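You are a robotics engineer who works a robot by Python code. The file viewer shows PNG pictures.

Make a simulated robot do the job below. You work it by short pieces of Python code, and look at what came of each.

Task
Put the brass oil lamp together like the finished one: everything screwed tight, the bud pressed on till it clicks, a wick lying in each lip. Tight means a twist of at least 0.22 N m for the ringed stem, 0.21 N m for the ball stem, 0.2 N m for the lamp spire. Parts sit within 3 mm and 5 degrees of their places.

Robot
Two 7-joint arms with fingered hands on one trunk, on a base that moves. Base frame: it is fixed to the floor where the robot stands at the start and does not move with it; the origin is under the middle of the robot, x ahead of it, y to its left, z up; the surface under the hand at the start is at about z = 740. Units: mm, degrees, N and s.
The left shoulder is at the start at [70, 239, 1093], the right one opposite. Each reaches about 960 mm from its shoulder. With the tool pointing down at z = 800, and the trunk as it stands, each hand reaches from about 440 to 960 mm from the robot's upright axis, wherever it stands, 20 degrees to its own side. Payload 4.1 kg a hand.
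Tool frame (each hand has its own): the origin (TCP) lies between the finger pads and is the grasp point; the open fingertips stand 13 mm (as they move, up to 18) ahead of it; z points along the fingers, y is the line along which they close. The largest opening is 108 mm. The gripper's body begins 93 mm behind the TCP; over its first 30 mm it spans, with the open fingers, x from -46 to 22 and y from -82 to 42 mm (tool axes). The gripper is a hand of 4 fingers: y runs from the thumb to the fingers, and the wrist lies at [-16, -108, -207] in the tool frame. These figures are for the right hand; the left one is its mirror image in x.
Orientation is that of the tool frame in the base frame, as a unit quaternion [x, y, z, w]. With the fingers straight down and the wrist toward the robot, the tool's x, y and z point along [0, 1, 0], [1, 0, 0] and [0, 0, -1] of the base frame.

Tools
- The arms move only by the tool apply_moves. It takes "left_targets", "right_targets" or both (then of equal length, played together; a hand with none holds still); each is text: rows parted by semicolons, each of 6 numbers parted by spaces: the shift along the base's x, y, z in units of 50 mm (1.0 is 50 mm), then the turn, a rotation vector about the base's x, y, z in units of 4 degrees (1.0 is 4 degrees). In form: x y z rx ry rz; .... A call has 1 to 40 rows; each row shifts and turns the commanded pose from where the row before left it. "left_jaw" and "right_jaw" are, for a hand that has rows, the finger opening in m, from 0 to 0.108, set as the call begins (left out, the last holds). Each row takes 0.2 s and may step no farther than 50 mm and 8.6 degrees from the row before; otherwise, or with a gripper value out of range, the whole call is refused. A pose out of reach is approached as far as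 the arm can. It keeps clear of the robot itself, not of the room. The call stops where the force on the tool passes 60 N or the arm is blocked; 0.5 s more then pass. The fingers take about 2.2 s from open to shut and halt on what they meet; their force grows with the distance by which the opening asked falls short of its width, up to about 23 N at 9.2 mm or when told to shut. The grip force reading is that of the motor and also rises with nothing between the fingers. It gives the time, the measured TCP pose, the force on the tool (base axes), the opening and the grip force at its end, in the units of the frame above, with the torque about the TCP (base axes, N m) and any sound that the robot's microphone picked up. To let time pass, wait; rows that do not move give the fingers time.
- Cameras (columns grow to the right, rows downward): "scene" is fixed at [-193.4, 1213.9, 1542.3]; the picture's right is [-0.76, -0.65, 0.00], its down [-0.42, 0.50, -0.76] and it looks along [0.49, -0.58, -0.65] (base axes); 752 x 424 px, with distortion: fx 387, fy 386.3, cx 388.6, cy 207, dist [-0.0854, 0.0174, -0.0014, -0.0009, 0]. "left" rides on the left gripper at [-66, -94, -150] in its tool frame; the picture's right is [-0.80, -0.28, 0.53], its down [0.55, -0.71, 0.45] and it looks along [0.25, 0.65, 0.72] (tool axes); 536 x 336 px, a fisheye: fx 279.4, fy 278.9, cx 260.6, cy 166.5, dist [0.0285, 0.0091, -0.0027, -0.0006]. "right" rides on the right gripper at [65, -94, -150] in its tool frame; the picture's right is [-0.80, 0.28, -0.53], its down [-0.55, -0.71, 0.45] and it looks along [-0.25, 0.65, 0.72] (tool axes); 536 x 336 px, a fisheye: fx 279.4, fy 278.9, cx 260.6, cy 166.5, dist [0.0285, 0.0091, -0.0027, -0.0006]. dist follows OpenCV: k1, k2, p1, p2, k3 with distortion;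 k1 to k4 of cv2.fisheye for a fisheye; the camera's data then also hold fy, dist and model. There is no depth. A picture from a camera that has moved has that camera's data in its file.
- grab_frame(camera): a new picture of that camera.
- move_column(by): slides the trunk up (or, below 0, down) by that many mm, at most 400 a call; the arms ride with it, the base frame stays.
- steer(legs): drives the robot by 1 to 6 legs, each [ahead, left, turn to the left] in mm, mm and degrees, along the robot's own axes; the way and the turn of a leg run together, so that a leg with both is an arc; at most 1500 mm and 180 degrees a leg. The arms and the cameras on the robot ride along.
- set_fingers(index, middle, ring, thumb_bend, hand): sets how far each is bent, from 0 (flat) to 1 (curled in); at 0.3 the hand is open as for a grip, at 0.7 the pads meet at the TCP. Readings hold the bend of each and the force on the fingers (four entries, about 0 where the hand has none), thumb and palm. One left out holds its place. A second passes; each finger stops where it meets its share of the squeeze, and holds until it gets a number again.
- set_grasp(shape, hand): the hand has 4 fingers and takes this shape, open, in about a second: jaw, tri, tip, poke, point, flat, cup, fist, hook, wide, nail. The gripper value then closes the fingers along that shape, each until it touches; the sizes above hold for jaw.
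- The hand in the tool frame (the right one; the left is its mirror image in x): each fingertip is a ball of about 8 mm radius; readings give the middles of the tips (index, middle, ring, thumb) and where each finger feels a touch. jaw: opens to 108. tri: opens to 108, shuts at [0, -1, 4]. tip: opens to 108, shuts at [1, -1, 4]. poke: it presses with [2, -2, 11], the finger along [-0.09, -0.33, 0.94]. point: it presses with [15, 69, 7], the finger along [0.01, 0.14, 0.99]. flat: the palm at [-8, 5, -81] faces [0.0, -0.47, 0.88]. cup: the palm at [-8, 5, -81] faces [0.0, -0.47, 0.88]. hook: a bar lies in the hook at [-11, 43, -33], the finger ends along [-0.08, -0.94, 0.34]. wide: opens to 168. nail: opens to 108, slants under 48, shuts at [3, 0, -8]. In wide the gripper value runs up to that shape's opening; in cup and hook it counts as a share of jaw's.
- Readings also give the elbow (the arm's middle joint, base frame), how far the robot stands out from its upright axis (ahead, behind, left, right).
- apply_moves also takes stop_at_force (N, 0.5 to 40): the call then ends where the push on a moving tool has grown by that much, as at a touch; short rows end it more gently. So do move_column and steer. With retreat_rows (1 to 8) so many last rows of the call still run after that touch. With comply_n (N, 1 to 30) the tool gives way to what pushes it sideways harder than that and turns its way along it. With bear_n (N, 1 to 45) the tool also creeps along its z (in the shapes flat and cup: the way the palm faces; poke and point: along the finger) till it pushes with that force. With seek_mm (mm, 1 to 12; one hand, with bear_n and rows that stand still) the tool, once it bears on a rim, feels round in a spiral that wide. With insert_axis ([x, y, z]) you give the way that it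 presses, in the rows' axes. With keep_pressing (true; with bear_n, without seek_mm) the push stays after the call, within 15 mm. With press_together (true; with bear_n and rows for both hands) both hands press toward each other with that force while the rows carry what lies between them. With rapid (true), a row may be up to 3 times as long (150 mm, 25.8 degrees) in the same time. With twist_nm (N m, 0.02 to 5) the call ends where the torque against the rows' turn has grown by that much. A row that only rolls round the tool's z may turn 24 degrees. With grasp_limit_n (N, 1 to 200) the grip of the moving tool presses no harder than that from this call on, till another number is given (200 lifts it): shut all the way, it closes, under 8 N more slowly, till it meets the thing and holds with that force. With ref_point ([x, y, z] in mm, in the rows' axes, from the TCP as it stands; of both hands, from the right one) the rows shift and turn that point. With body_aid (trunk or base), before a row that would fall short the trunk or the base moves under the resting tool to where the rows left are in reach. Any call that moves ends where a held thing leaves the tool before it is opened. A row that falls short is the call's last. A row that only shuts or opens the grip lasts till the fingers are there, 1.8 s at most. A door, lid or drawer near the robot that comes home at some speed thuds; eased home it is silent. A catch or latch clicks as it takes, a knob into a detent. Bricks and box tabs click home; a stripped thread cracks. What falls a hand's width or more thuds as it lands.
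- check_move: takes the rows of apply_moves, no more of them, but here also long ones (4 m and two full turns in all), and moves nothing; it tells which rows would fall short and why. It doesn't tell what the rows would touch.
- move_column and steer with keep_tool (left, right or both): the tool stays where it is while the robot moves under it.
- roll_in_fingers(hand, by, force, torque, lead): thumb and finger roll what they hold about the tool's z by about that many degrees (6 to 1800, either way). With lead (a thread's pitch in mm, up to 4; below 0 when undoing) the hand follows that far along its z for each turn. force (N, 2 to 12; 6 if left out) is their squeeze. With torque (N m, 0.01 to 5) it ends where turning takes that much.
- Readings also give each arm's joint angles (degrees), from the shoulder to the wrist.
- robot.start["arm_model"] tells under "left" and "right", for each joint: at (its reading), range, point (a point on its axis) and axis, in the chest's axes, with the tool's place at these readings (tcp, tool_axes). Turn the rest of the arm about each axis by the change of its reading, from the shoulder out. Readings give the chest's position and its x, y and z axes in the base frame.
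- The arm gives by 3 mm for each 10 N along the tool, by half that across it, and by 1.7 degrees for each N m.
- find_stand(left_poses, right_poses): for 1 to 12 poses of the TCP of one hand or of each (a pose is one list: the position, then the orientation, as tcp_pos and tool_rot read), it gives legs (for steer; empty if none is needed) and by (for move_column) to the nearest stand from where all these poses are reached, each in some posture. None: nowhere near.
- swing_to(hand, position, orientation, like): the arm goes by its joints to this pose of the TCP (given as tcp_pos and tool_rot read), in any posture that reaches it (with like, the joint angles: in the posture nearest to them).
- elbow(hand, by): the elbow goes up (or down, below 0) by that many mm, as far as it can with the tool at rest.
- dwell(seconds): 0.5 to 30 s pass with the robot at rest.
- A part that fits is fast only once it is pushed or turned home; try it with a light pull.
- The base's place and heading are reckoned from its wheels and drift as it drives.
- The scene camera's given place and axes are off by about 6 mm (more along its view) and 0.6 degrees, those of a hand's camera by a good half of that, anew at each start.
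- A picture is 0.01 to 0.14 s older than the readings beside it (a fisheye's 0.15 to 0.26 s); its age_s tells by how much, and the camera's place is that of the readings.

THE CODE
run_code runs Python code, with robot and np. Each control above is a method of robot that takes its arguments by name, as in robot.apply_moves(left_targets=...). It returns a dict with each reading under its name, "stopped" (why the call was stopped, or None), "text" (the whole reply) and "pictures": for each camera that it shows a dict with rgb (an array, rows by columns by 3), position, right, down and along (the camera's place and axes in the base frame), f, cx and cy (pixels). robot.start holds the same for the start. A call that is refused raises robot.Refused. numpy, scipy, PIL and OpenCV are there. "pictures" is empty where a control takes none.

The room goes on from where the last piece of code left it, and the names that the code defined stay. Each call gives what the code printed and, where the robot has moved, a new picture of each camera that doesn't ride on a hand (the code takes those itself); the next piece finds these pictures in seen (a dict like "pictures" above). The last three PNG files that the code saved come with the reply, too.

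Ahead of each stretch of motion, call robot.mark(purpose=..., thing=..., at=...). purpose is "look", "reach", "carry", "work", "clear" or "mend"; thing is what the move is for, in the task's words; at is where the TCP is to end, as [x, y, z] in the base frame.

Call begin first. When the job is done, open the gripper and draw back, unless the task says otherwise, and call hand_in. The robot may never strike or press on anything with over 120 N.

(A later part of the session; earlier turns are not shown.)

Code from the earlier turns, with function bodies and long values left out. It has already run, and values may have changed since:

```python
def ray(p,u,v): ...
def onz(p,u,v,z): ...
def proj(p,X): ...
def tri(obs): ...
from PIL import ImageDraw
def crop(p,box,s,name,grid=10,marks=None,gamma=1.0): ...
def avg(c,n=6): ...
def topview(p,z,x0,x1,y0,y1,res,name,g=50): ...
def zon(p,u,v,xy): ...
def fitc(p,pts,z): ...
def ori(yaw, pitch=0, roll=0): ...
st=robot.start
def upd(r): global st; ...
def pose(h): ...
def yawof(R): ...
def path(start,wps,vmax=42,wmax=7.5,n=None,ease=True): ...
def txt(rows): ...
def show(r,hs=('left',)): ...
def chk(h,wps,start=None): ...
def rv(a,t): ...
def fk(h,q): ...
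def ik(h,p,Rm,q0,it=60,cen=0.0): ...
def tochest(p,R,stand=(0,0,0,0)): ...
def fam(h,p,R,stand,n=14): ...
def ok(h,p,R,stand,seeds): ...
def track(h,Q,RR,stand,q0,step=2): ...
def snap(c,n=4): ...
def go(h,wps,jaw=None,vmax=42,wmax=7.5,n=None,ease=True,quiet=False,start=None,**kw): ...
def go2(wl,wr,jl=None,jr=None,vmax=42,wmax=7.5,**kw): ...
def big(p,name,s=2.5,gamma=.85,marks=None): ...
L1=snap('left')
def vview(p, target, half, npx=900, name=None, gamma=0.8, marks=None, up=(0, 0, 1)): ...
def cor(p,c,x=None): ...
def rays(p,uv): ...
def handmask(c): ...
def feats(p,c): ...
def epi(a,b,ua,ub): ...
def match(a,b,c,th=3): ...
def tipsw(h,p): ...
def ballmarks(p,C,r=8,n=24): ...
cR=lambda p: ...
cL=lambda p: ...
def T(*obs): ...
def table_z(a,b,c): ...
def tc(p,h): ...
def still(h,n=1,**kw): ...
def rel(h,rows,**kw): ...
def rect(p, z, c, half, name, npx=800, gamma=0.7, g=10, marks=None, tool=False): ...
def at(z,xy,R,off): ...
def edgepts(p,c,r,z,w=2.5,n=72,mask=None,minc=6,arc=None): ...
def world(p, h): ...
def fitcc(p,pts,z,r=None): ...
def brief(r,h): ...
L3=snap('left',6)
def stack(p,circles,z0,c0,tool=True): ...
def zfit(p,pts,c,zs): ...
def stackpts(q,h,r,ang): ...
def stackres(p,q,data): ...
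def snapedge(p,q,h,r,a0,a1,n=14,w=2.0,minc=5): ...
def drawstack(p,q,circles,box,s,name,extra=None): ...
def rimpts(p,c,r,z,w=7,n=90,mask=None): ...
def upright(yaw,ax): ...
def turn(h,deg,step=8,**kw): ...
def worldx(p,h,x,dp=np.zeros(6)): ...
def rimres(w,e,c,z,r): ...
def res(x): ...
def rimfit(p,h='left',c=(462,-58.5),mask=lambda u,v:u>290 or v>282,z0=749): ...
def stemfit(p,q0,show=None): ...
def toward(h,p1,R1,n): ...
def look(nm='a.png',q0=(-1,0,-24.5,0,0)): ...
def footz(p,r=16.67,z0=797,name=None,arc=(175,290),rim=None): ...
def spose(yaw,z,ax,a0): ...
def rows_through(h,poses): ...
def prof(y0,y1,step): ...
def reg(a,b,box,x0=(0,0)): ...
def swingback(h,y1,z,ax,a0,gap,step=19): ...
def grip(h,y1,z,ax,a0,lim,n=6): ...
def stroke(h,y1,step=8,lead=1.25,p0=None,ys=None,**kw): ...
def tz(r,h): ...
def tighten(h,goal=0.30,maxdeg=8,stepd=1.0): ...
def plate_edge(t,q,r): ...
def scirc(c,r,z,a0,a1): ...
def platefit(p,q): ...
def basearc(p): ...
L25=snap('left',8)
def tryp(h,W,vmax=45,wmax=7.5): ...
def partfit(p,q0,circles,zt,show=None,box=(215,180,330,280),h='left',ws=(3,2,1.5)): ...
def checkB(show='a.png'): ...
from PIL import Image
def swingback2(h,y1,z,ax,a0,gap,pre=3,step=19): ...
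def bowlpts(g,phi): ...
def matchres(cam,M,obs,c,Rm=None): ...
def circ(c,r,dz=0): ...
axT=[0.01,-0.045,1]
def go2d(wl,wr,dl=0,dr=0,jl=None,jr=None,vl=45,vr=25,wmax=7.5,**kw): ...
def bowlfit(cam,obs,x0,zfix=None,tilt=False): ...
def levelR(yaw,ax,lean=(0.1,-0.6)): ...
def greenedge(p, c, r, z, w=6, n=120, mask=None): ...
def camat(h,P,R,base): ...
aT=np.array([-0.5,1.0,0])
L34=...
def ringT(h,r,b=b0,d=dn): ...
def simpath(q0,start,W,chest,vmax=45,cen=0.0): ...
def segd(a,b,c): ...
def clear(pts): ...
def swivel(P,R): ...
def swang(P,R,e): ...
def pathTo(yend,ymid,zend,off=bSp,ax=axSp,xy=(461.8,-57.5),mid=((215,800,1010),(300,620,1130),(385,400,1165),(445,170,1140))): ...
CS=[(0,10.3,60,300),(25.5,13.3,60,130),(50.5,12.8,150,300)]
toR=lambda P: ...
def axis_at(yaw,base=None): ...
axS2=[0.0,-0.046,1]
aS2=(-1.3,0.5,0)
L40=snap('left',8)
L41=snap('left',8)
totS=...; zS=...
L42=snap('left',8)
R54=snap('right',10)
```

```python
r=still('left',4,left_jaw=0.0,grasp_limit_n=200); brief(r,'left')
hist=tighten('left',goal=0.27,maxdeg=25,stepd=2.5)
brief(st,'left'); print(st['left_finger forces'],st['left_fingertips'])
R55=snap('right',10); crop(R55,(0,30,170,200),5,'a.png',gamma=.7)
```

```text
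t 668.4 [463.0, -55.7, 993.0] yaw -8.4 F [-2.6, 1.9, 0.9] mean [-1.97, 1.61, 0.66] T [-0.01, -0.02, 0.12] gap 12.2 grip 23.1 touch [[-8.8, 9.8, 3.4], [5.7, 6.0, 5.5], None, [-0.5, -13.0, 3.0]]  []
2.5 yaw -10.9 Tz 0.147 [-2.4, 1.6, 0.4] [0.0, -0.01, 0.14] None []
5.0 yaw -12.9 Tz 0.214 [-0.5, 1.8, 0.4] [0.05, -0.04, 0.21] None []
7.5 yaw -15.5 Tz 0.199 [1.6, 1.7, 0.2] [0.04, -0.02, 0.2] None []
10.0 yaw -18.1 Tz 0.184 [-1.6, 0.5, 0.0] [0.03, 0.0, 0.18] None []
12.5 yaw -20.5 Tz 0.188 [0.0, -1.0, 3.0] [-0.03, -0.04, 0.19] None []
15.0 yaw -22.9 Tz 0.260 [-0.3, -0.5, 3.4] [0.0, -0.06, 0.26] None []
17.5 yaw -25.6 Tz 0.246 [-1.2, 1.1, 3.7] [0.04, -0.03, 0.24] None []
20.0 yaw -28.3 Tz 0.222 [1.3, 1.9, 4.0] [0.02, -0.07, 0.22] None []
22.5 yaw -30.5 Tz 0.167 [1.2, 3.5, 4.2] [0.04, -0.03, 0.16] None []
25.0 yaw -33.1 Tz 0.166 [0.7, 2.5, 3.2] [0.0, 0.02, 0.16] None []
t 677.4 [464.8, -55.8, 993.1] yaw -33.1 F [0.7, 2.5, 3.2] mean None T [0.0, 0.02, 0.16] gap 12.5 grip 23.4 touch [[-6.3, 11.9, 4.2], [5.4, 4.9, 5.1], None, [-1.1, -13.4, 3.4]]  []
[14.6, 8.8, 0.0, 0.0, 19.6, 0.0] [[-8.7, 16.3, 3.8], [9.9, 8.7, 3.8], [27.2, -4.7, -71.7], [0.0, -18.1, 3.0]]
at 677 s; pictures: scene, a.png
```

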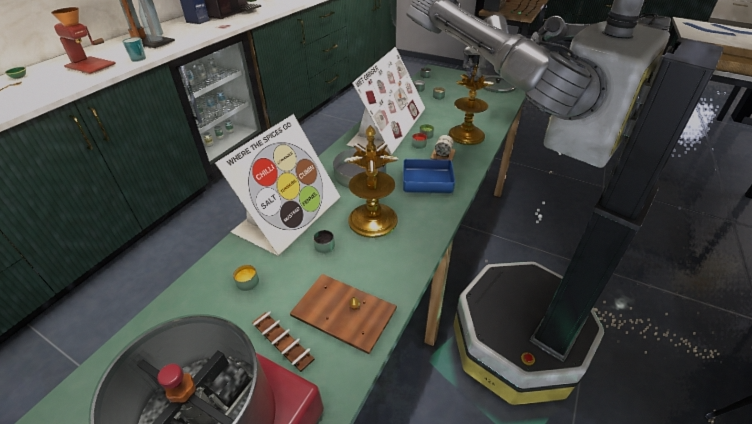

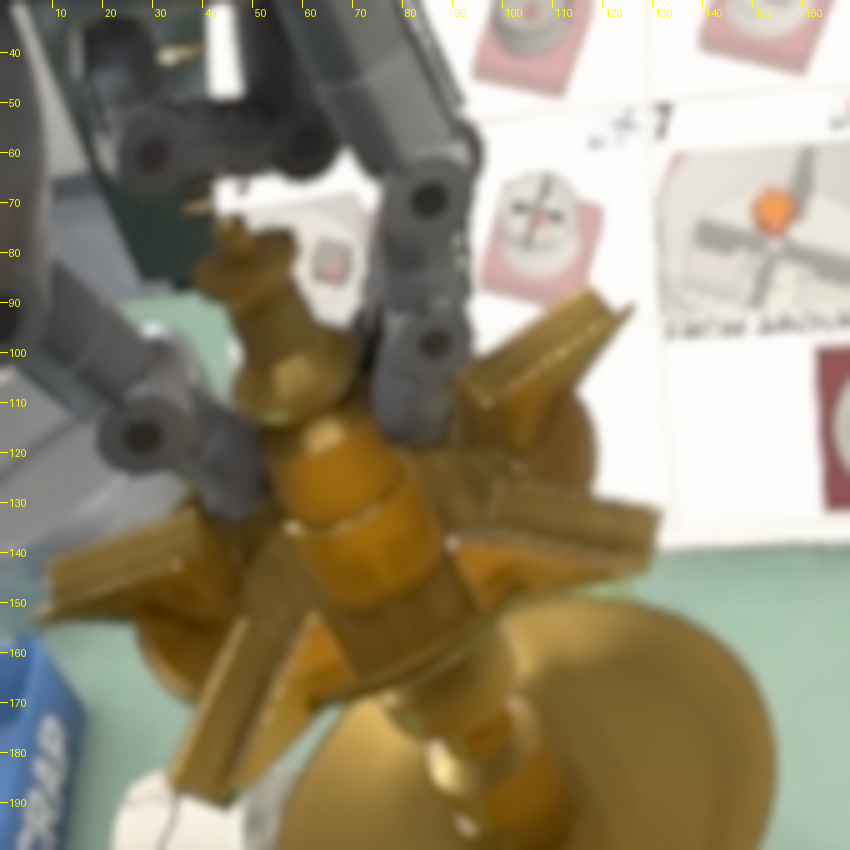

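```python
q,e=partfit(snap('left',8),[-2.5,2,-35,0,-0.046],CS,-35.3,None,ws=(3,2,1.2)); print('held',q.round(3),e,stackpts(q,40,0,np.zeros(1))[0].round(1))
cS_=stackpts(q,40,0,np.zeros(1))[0]; p,R=pose('left'); axw=p+R.apply(cS_); print(axw)
robot.mark(purpose='work',thing='lamp spire',at=[463,-57,989])
r=still('left',3,left_jaw=0.032); brief(r,'left')
R1=upright(-15,axS2); P1=np.r_[axw[:2],0]-R1.apply([0.3,0.6,4.5]); P1[2]=989.3; print(P1)
r=go('left',[(P1,R1)],vmax=3,wmax=7,quiet=True); brief(r,'left')
L43=snap('left',8); q,e=partfit(L43,[0.3,2.5,-39,0,-0.046],CS,-39,'a.png',box=(205,170,320,270),ws=(3,2,1.2)); print(q.round(3),e,stackpts(q,43,0,np.zeros(1))[0].round(1))
R56=snap('right',10); vview(world(R56,'right'),[461,-63,995],45,800,'b.png',gamma=.6)
```

```text
held [-2.9410e+00  2.6710e+00 -3.5293e+01 -3.4000e-02 -8.2000e-02] 0.18 [-4.3 -0.6  4.6]
[462.17576215 -59.16443236 988.5014048 ]
t 679.8 [465.1, -55.2, 993.0] yaw -33.0 F [0.0, 0.3, -0.1] mean [-0.03, 0.89, 0.21] T [-0.03, 0.02, 0.0] gap 32.4 grip 0.0 touch None  []
[461.3194377  -59.24556377 989.3       ]
t 681.2 [460.7, -57.7, 987.3] yaw -15.5 F [0.6, 0.2, -0.1] mean None T [-0.02, 0.02, 0.02] gap 32.5 grip 0.0 touch None  []
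[ 2.4310e+00  4.7500e+00 -3.9023e+01 -2.7000e-02 -6.4000e-02] 0.22 [1.3 2.  3.9]
at 681 s; pictures: scene, a.png, b.png
```

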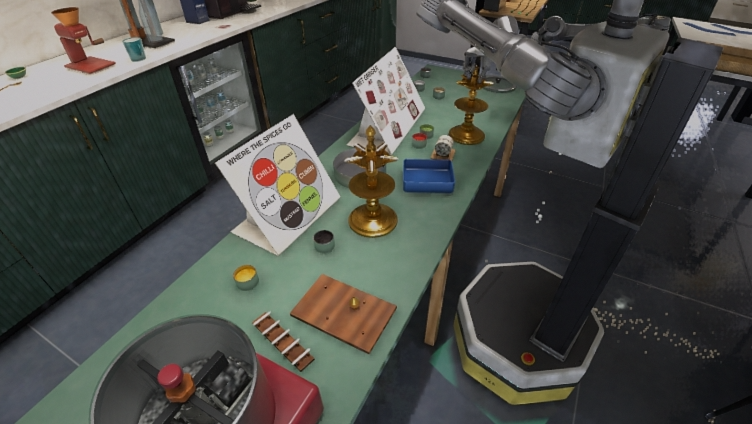

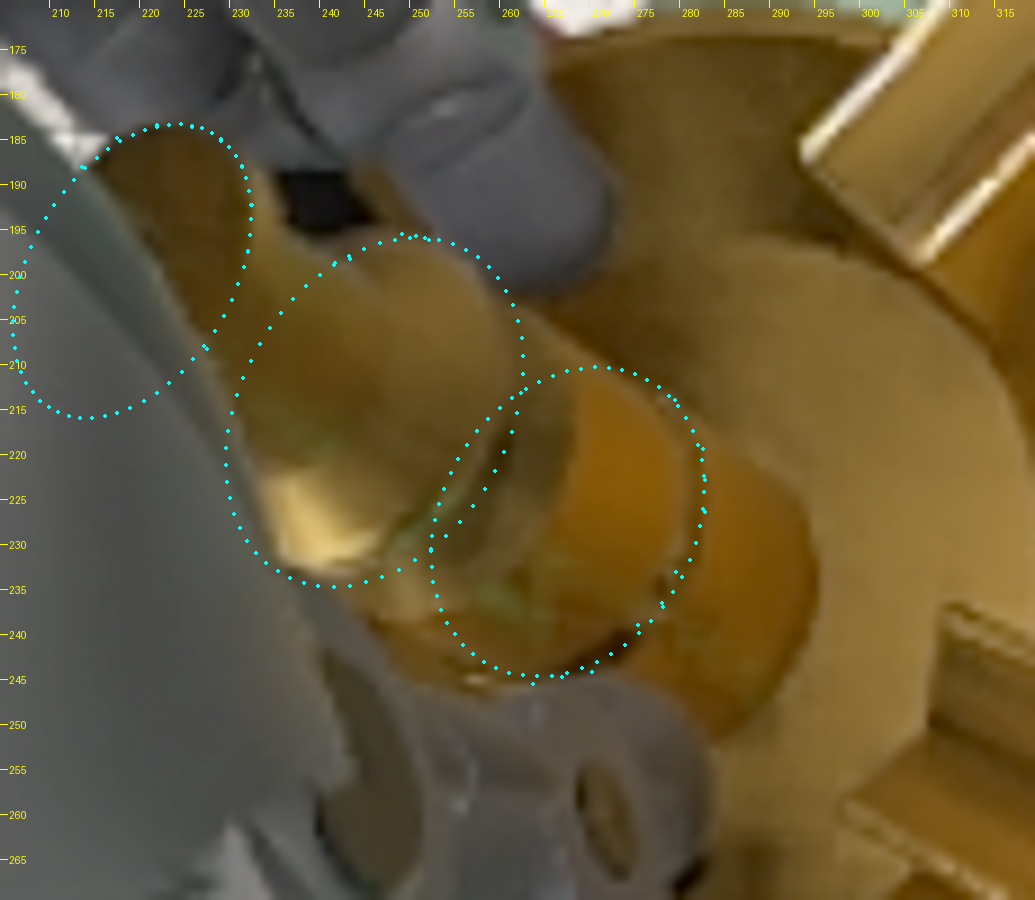

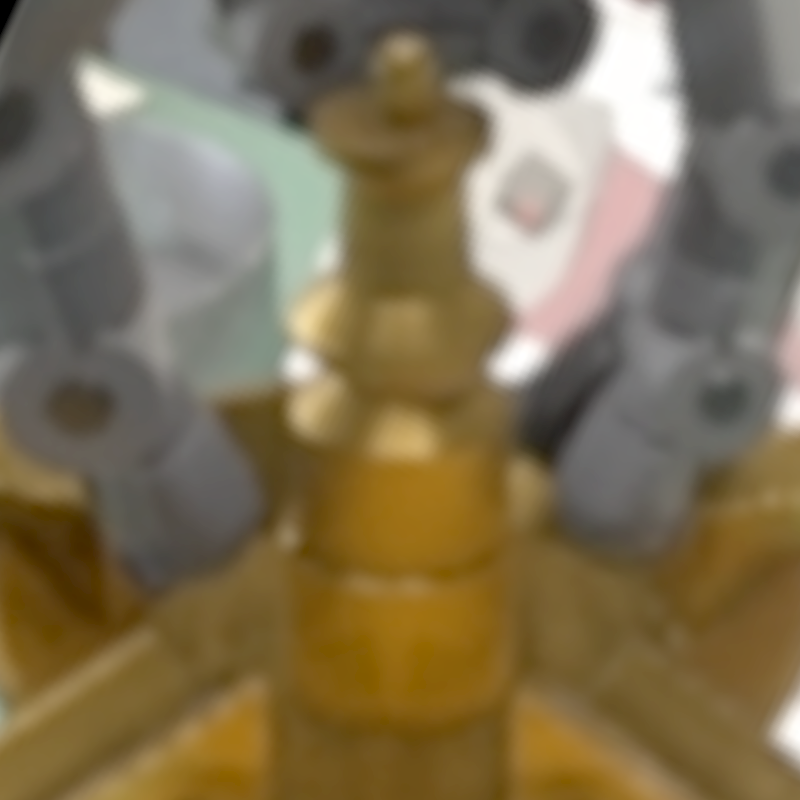

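```python
r=rel('left',[(0.6,0.2,0.3)]+[(0,0,0)]*6,left_jaw=0.0,grasp_limit_n=200); brief(r,'left'); print(r['left_finger forces'],r['left_fingertips'])
hist=tighten('left',goal=0.285,maxdeg=18,stepd=3)
brief(st,'left'); print(st['left_finger forces'],st['left_fingertips'])
R57=snap('right',10); crop(R57,(0,30,170,200),5,'a.png',gamma=.7)
```

```text
t 683.9 [462.6, -58.2, 988.7] yaw -15.6 F [1.2, 1.4, -0.3] mean [0.1, 0.55, 0.19] T [0.05, 0.01, -0.05] gap 12.7 grip 15.8 touch [[-5.6, 10.9, 3.9], [7.1, 9.8, 5.7], None, [0.0, -10.6, 2.9]]  []
[12.7, 12.8, 0.0, 0.1, 21.7, 0.0] [[-8.7, 14.9, 3.7], [9.7, 14.3, 3.5], [27.4, -3.6, -71.0], [-1.2, -17.5, 3.2]]
3 yaw -18.5 Tz -0.008 [1.9, 2.0, 0.5] [0.01, -0.04, -0.01] None []
6 yaw -21.2 Tz 0.163 [1.2, 3.1, 0.5] [0.01, -0.05, 0.16] None []
9 yaw -23.9 Tz 0.141 [-1.0, 2.4, 0.8] [0.01, 0.02, 0.14] None []
12 yaw -27.0 Tz 0.251 [-0.8, 2.4, -0.5] [0.02, -0.03, 0.25] None []
15 yaw -30.1 Tz 0.312 [-0.2, 3.8, -0.1] [0.02, 0.01, 0.31] None []
t 688.4 [462.3, -58.2, 988.7] yaw -30.1 F [-0.2, 3.8, -0.1] mean None T [0.02, 0.01, 0.31] gap 13.5 grip 23.1 touch [[-7.0, 10.3, 4.3], [7.2, 10.4, 5.0], None, [1.7, -11.7, 3.3]]  []
[10.2, 19.2, 0.1, 0.0, 23.1, 0.0] [[-9.9, 13.9, 3.4], [10.9, 13.5, 3.9], [27.4, -3.6, -71.0], [-0.2, -15.3, 3.8]]
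at 688 s; pictures: scene, a.png
```

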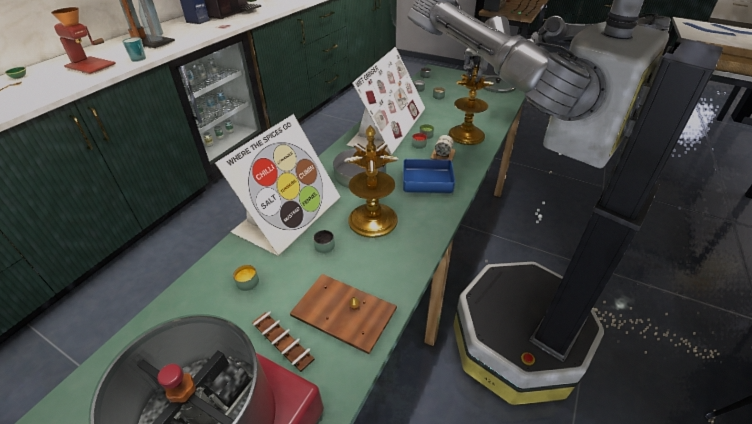

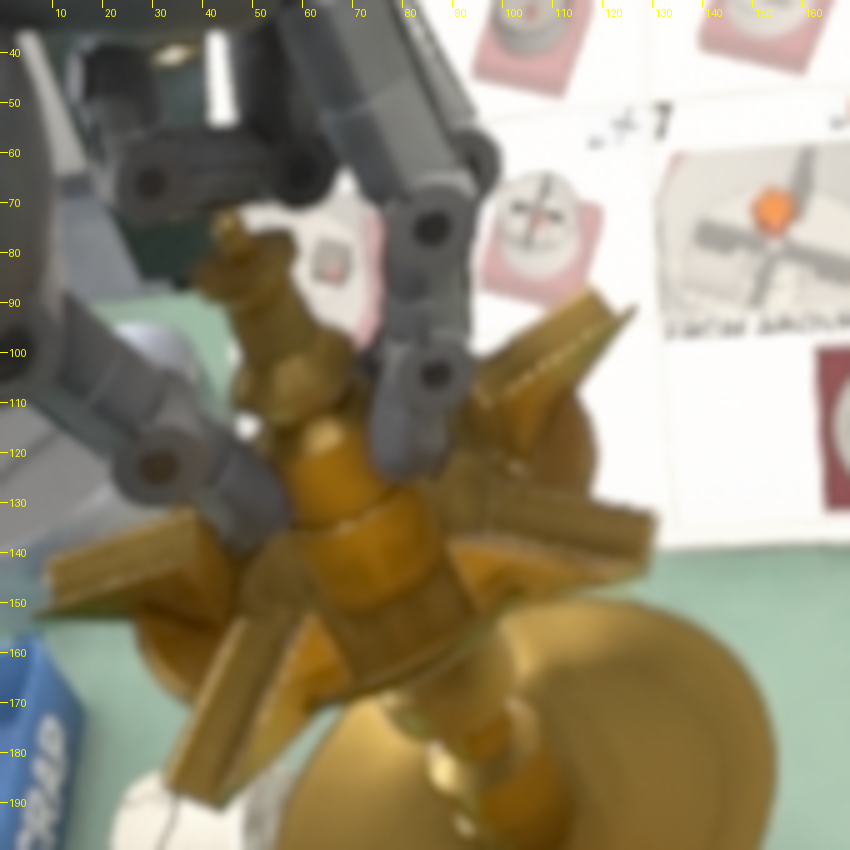

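```python
ww=world(L3,'left')
def prof_marks(cam,c,prof_):
    # silhouette points of a turned part
    d=cam['position'][:2]-np.array(c[:2]); d/=np.linalg.norm(d); s=np.array([-d[1],d[0],0])
    return np.array([np.array(c)+[0,0,h]+k*r_*s for h,r_ in prof_ for k in(-1,1)])
tipF=tri([world(L1,'left'),world(L3,'left')],[None,None]) if False else None
im=vview(ww,[408,577,1035],(25,40),900,gamma=.7)
d=ImageDraw.Draw(im); o=ww['position']; print('elev',np.degrees(np.arctan2(o[2]-1035,np.hypot(*(o[:2]-[408,577])))))
ims=[np.array(im)]
for P_ in (L25,L34):
    w_=world(P_,'left'); o=w_['position']; print('elev',np.degrees(np.arctan2(o[2]-770,np.hypot(*(o[:2]-[221,844])))))
    ims.append(np.array(vview(w_,[221.3,843.7,771.4],(25,40),900,gamma=.7,marks=np.concatenate([circ(np.array([221.3,843.7,751.4]),9.7),circ(np.array([221.3,843.7,751.4]),13.3,19),[[221.3,843.7,751.4+41]]]))))
Image.fromarray(np.concatenate(ims,1)).save('a.png')
```

```text
elev 18.91261787160115
elev 50.58504510547125
elev 52.51454081887462
at 688 s; pictures: a.png
```

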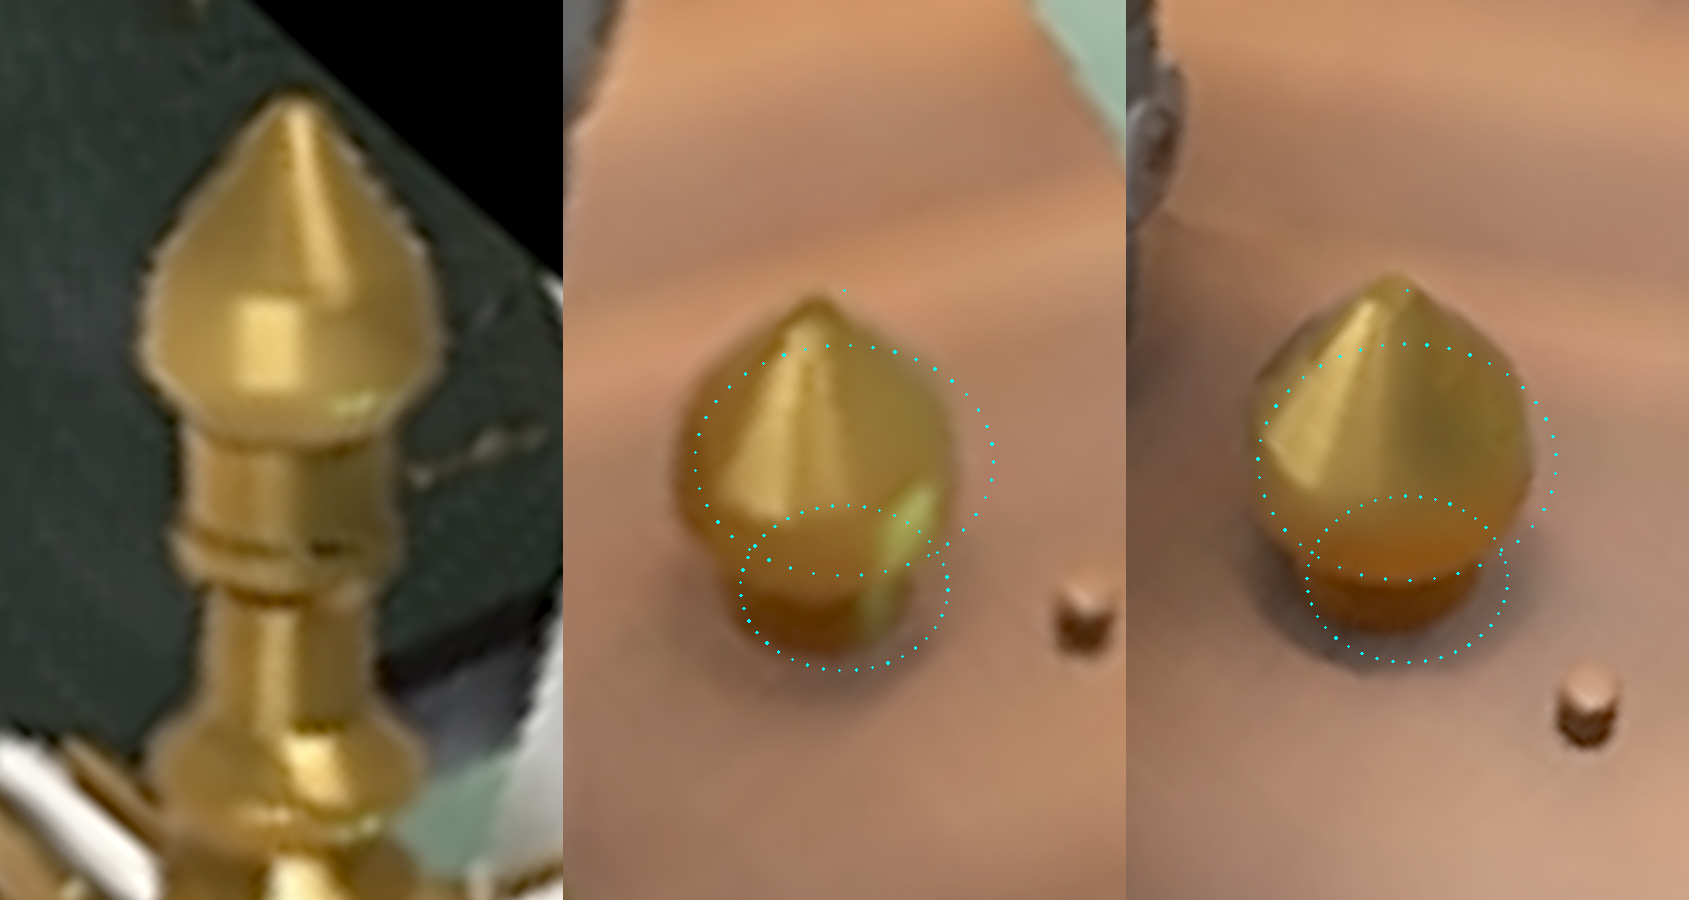

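```python
robot.mark(purpose='clear',thing='lamp spire',at=[463,-56,1062])
r=still('left',3,left_jaw=0.034); brief(r,'left')
p,R=pose('left')
r=go('left',[(p+[0,0,20],R),(np.r_[p[:2]+[0.5,1],1062],upright(-22,axT))],vmax=22,quiet=True); brief(r,'left')
L44=snap('left',10); R58=snap('right',10)
RB=upright(15,axT); PB=at(816,(222.5,846),RB,aT)
WB=[(np.array([482,30,1100.]),ori(-20)),(np.array([495,160,1150.]),ori(-12)),(np.array([480,380,1170.]),ori(-16)),(np.array([390,640,1165.]),ori(-10)),(np.array([255,815,1010.]),ori(8)),(np.r_[PB[:2]+[2,-1],880],RB),(PB,RB)]
s=tryp('left',WB+[(PB-[0,0,43],RB)],46); print(s); s2=tryp('left',WB,46); print(s2)
if 'every' in s and 'every' in s2:
    robot.mark(purpose='reach',thing='bud',at=(PB-[0,0,43]).round(1).tolist())
    r=go('left',WB,vmax=46,jaw=0.041,quiet=True); brief(r,'left'); print(r['left_joint angles'],r['left_elbow'])
    L45=snap('left',10); crop(L45,(230,180,340,290),9,'a.png',gamma=.7,grid=5)
crop(L44,(200,150,400,320),5.5,'b.png',gamma=.7)
```

```text
t 690.5 [460.7, -59.8, 989.7] yaw -30.1 F [0.3, -0.2, -0.3] mean [0.14, 1.13, 0.06] T [0.0, 0.02, -0.01] gap 34.8 grip 0.1 touch None  []
t 691.8 [461.8, -59.2, 1060.4] yaw -22.4 F [0.1, -0.4, 0.2] mean None T [0.01, -0.01, 0.0] gap 34.8 grip 0.2 touch None  []
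33 rows: every row is in reach
32 rows: every row is in reach
t 699.5 [221.0, 847.5, 817.4] yaw 15.0 F [-0.2, 0.1, -0.1] mean None T [0.02, 0.01, 0.02] gap 39.7 grip 0.2 touch None  []
[-27.0, 30.7, 44.0, 118.9, 51.4, -73.8, -8.7] [-145.4, 625.7, 917.6]
at 699 s; pictures: scene, a.png, b.png
```

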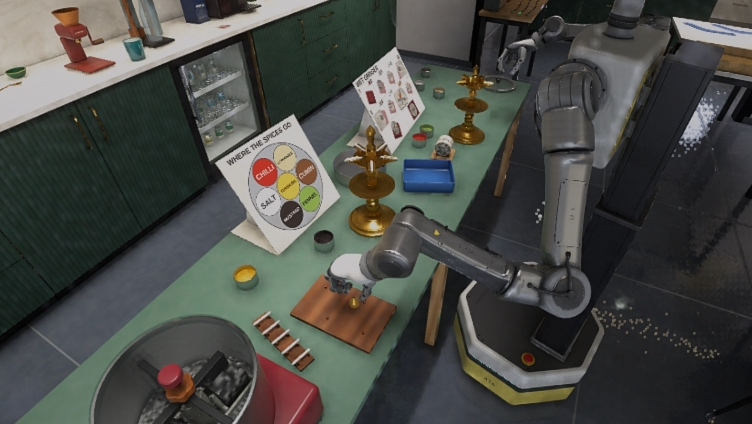

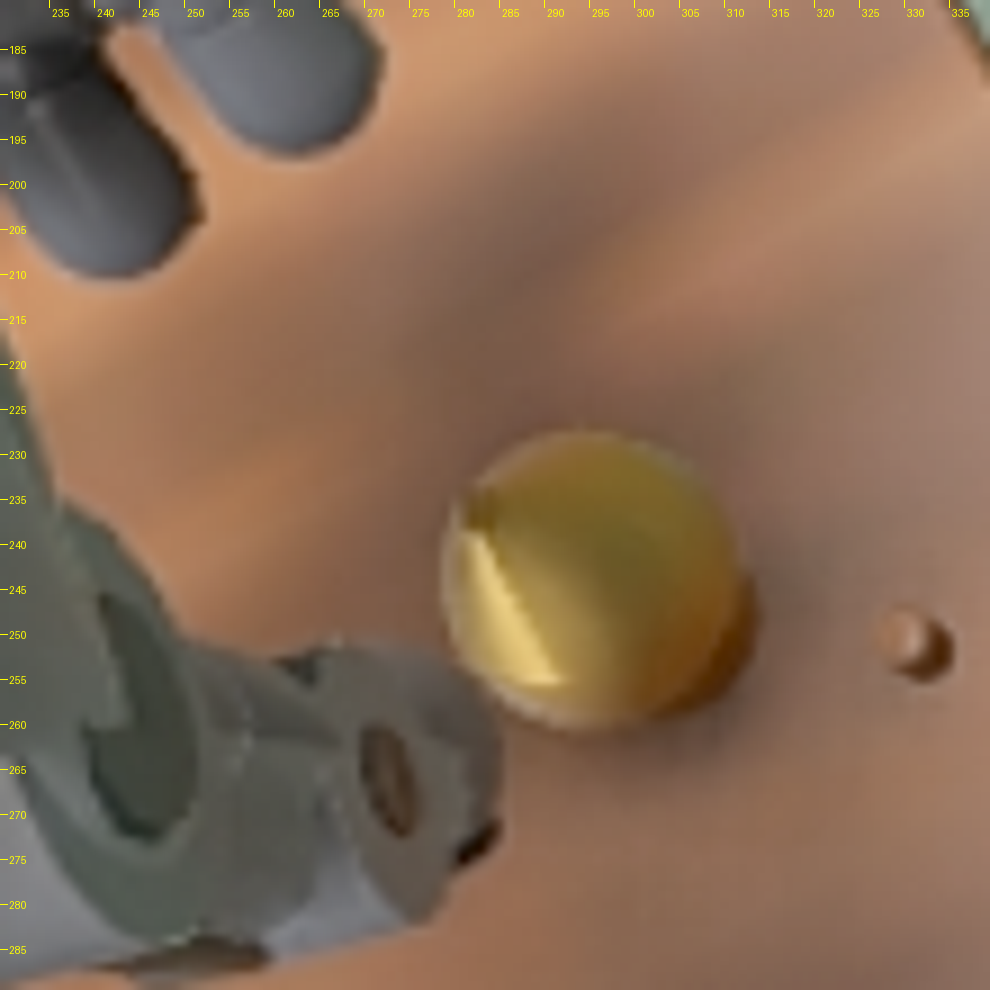

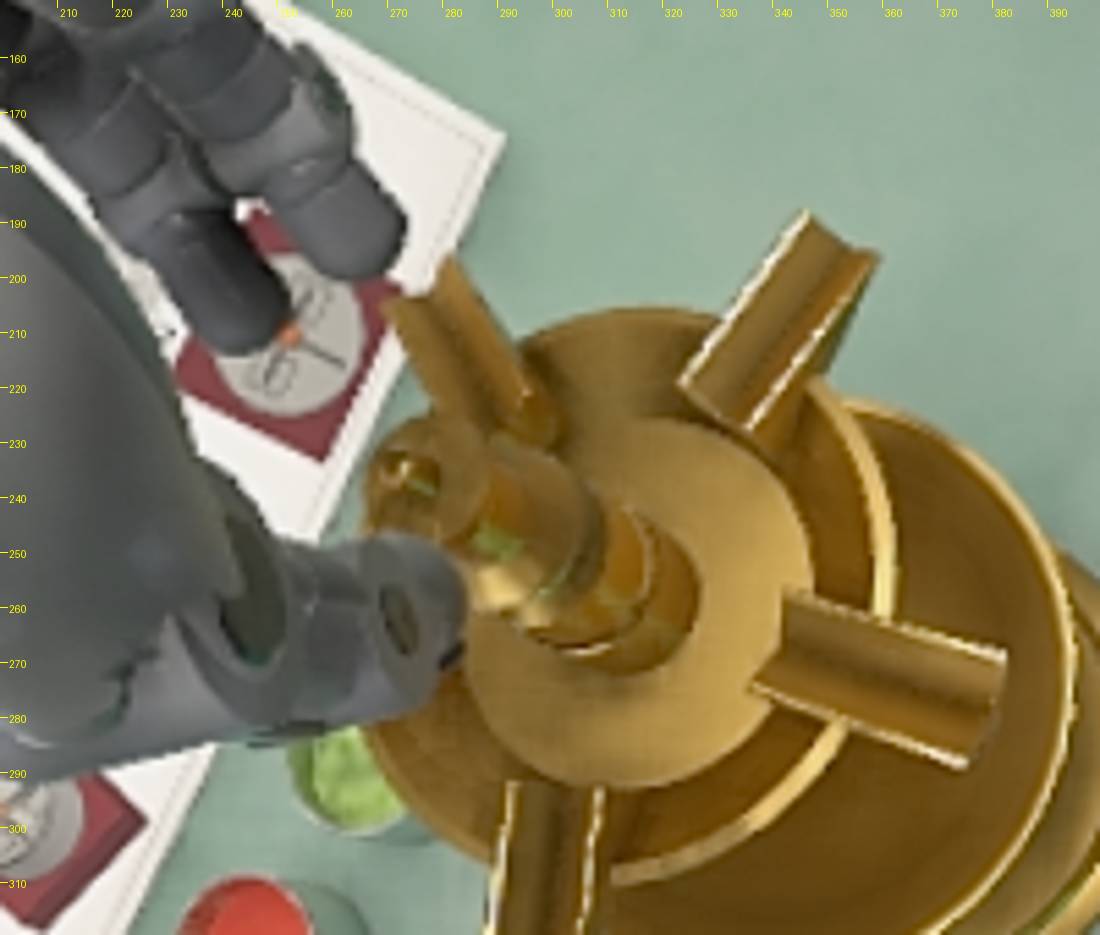

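```python
BUD=[(0,8.9),(10,8.9),(15.5,12.5),(21.5,12.3),(39,1.5)]
w=world(L45,'left'); c=onz(w,295,244,770); print(c); cBud=np.r_[c[:2],751.4]
mk=np.concatenate([proj(w,circ(cBud,r_,h)) for h,r_ in BUD if h!=10])
crop(L45,(265,215,325,275),15,'a.png',gamma=.7,grid=5,marks=mk)
crop(L45,(0,0,536,336),2,'b.png',gamma=.8,grid=50)
```

```text
[219.02816812 845.34217517 770.        ]
at 699 s; pictures: a.png, b.png
```

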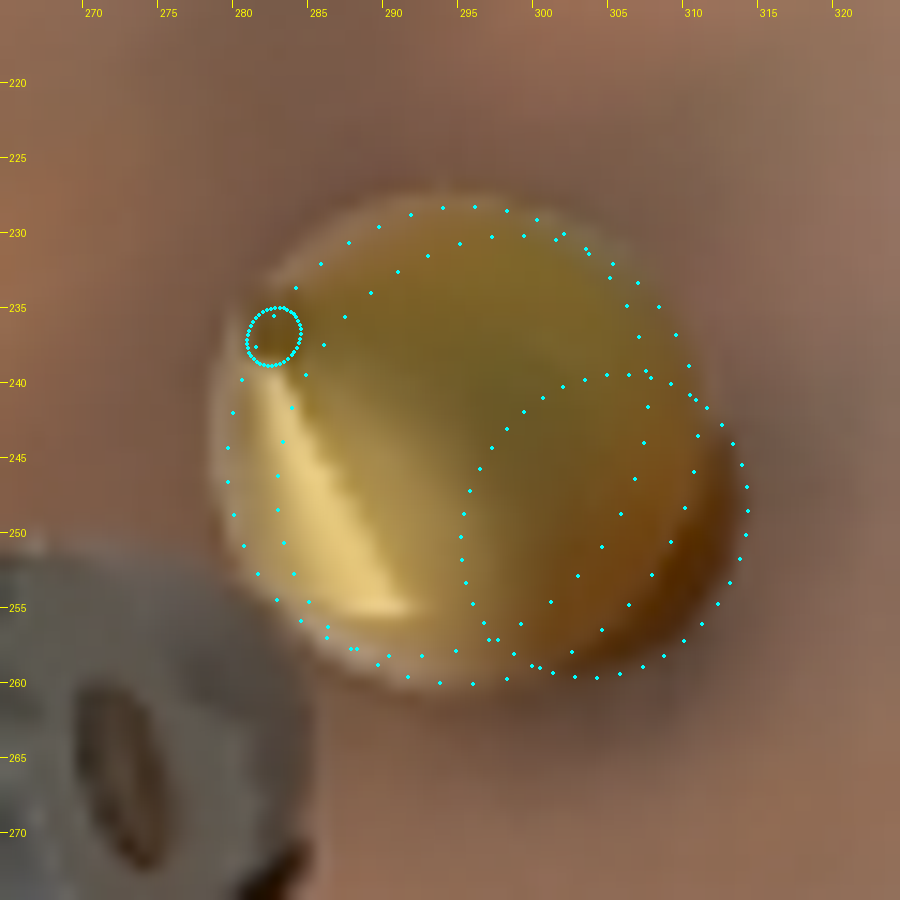

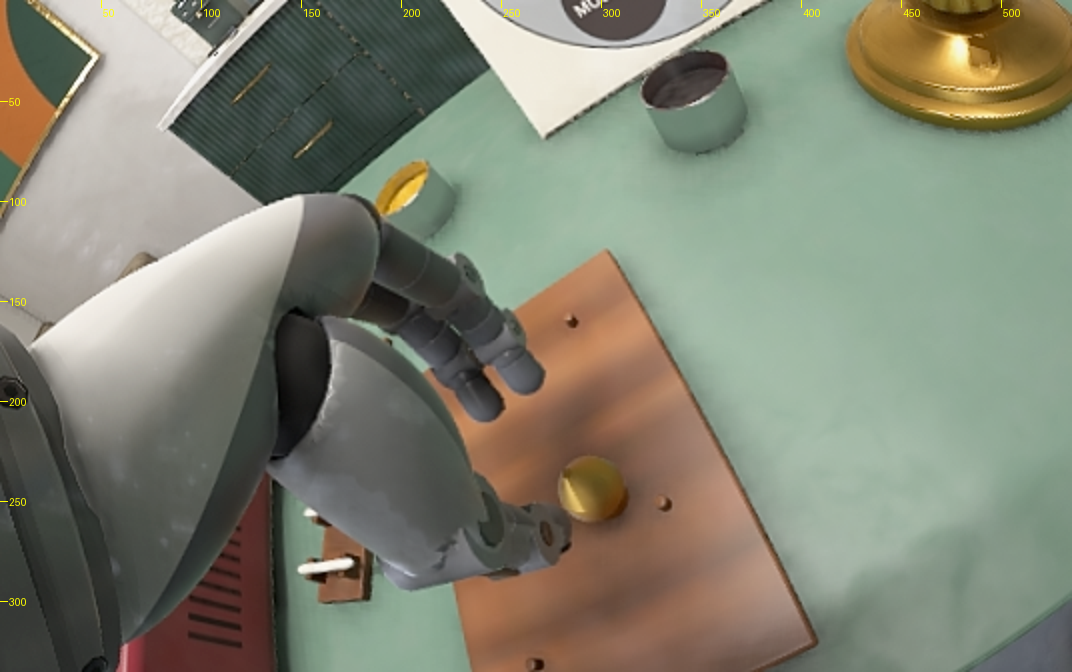

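```python
BUD=[(0,9.1),(10,9.1),(15.5,13.0),(21.5,12.8),(39.5,1.5)]
PB=at(773.5,(219.5,845.5),RB,np.array([0,0.8,0]))
r=go('left',[(PB,RB)],vmax=11,quiet=True); brief(r,'left')
L46=snap('left',10); w=world(L46,'left')
mk=np.concatenate([proj(w,circ(np.array([219.5,845.5,751.4]),r_,h)) for h,r_ in BUD if h!=10])
crop(L46,(225,185,300,260),13,'a.png',gamma=.7,grid=5,marks=mk)
```

```text
t 701.0 [218.5, 845.8, 773.7] yaw 15.1 F [-0.2, -0.4, 0.3] mean None T [0.0, 0.01, -0.01] gap 39.7 grip 0.1 touch None  []
at 701 s; pictures: scene, a.png
```

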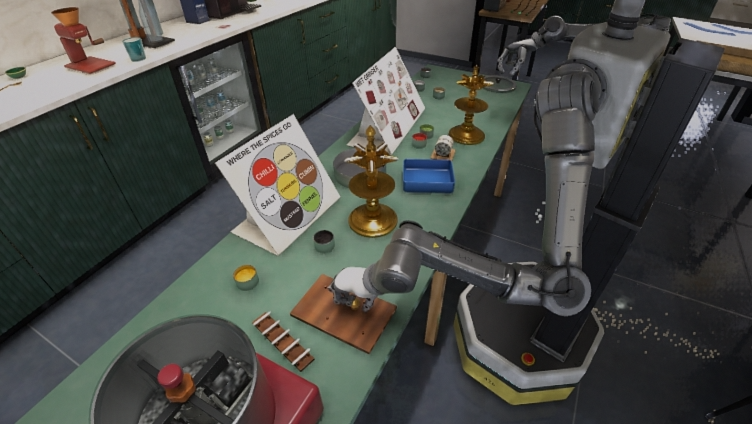

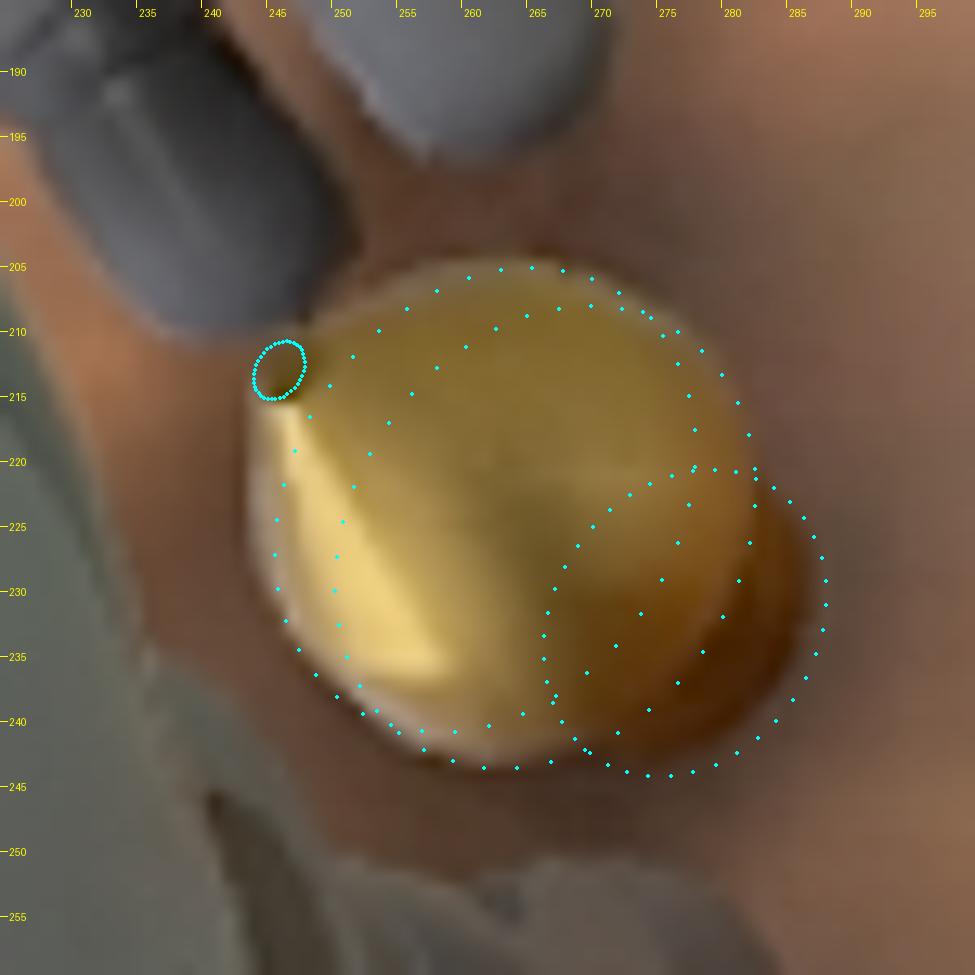

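```python
r=still('left',9,left_jaw=0.0,grasp_limit_n=16); brief(r,'left'); print(r['left_finger forces'],r['left_fingertips'])
L47=snap('left',10)
robot.mark(purpose='carry',thing='bud',at=[462,-58,1050])
r=rel('left',[(0,0,1.5),(0,0,3),(0,0,5),(0,0,8),(0,0,10),(0,0,6)]); brief(r,'left'); print(r['left_finger forces'])
L48=snap('left',10)
a=np.concatenate([P_['rgb'][185:260,225:300] for P_ in (L46,L47,L48)],1).astype(float); a=255*(a/255)**0.7
Image.fromarray(a.astype('uint8')).resize((a.shape[1]*8,a.shape[0]*8),Image.BICUBIC).save('a.png')
```

```text
t 705.0 [219.4, 842.9, 775.4] yaw 15.1 F [-1.1, 0.2, 1.3] mean [0.08, -0.06, 0.16] T [-0.03, -0.03, 0.04] gap 17.6 grip 16.0 touch [[-8.2, 10.4, 4.6], [6.4, 10.7, 4.5], None, [0.4, -10.5, 3.7]]  []
[6.8, 6.7, 0.0, 0.0, 13.7, 0.0] [[-10.2, 16.2, 4.2], [9.7, 15.2, 3.2], [27.3, -4.6, -71.4], [0.0, -17.3, 3.2]]
t 706.7 [219.2, 843.9, 807.4] yaw 15.1 F [0.8, -0.2, -0.7] mean None T [0.0, -0.02, 0.01] gap 17.6 grip 15.6 touch [[-7.9, 10.2, 3.7], [7.3, 10.3, 4.2], None, [0.1, -12.2, 2.9]]  []
[7.3, 6.5, 0.0, 0.0, 13.4, 0.0]
at 707 s; pictures: scene, a.png
```

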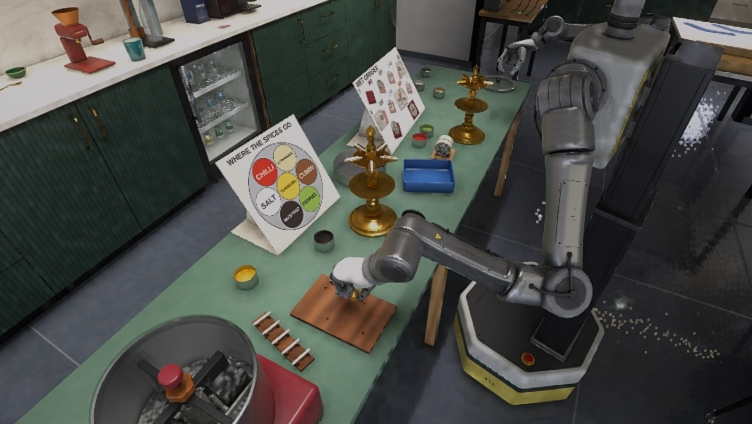

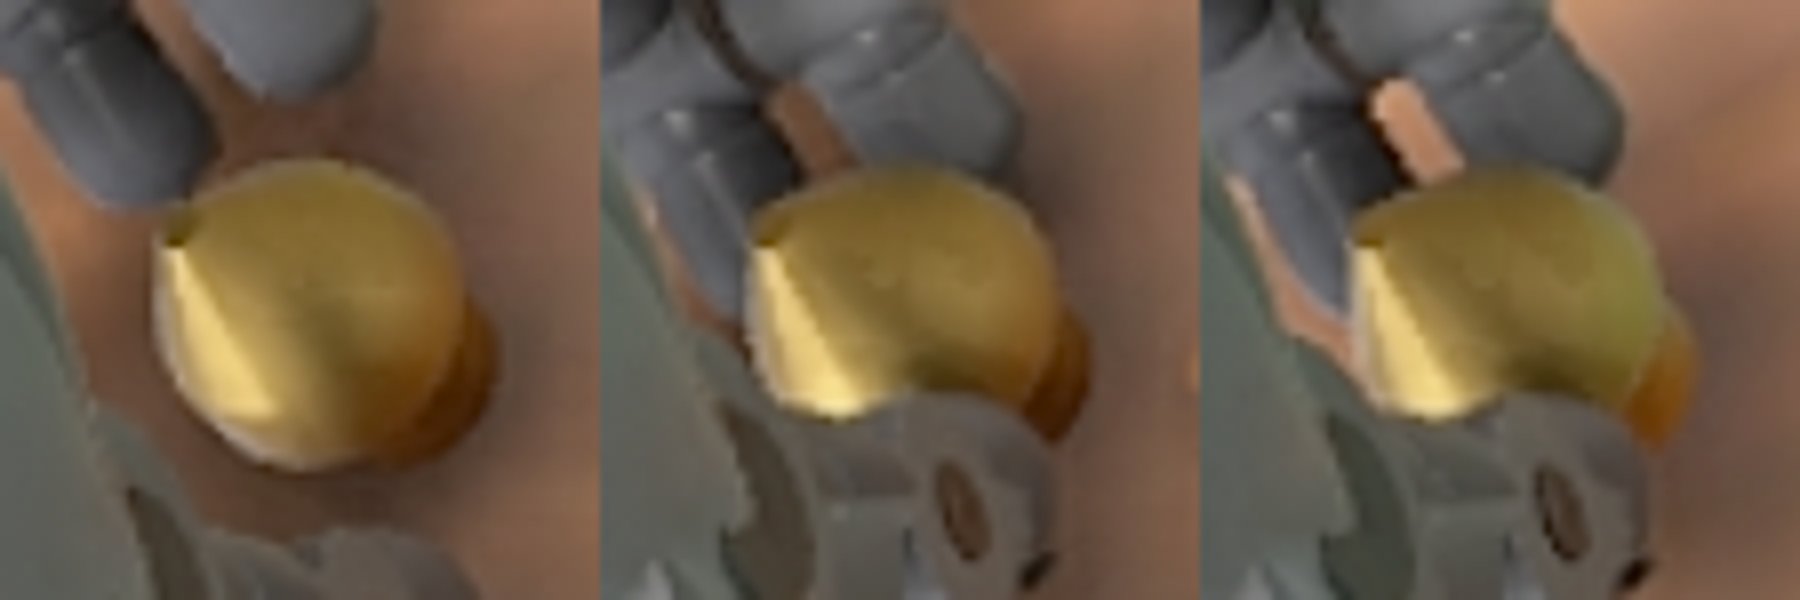

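```python
bBud=L46['R'].inv().apply(np.array([219.5,845.5,751.8])-L46['tcp'])+[0.3,-0.2,0]; axBud=L46['R'].inv().apply([0,0,-1.]); print(bBud,axBud)
w=world(L44,'left'); print('flange',onz(w,277.5,237.5,1028.3),'pin',onz(w,272.3,235,1035.5))
MID=((255,810,1030),(395,640,1168),(485,380,1180),(492,150,1165))
W=pathTo(-28,-10,1057,off=bBud,ax=axBud,xy=(462,-58),mid=MID); s=tryp('left',W,46); print(s)
if 'every' in s:
    r=go('left',W,vmax=46,quiet=True); brief(r,'left'); print(r['left_joint angles'],r['left_elbow'])
    L49=snap('left',10); R59=snap('right',10)
    crop(L49,(225,185,345,290),9,'a.png',gamma=.7,grid=5); vview(world(R59,'right'),[461,-63,1050],45,900,'b.png',gamma=.7)
```

```text
[ 0.0465171  -0.36787371 21.92276362] [ 0.01349163 -0.04815151  0.99874892]
flange [ 465.54428946  -56.15164029 1028.3       ] pin [ 465.74346613  -55.75349835 1035.5       ]
32 rows: every row is in reach
t 713.9 [461.0, -55.7, 1076.2] yaw -28.0 F [0.1, -0.8, -0.5] mean None T [0.02, -0.04, 0.0] gap 17.6 grip 16.3 touch [[-9.0, 10.5, 4.4], [5.6, 10.9, 4.4], None, [-0.4, -10.9, 2.6]]  []
[89.4, 12.2, -69.2, 107.1, 49.6, -88.9, 82.6] [407.0, 350.9, 1215.8]
at 714 s; pictures: scene, a.png, b.png
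```

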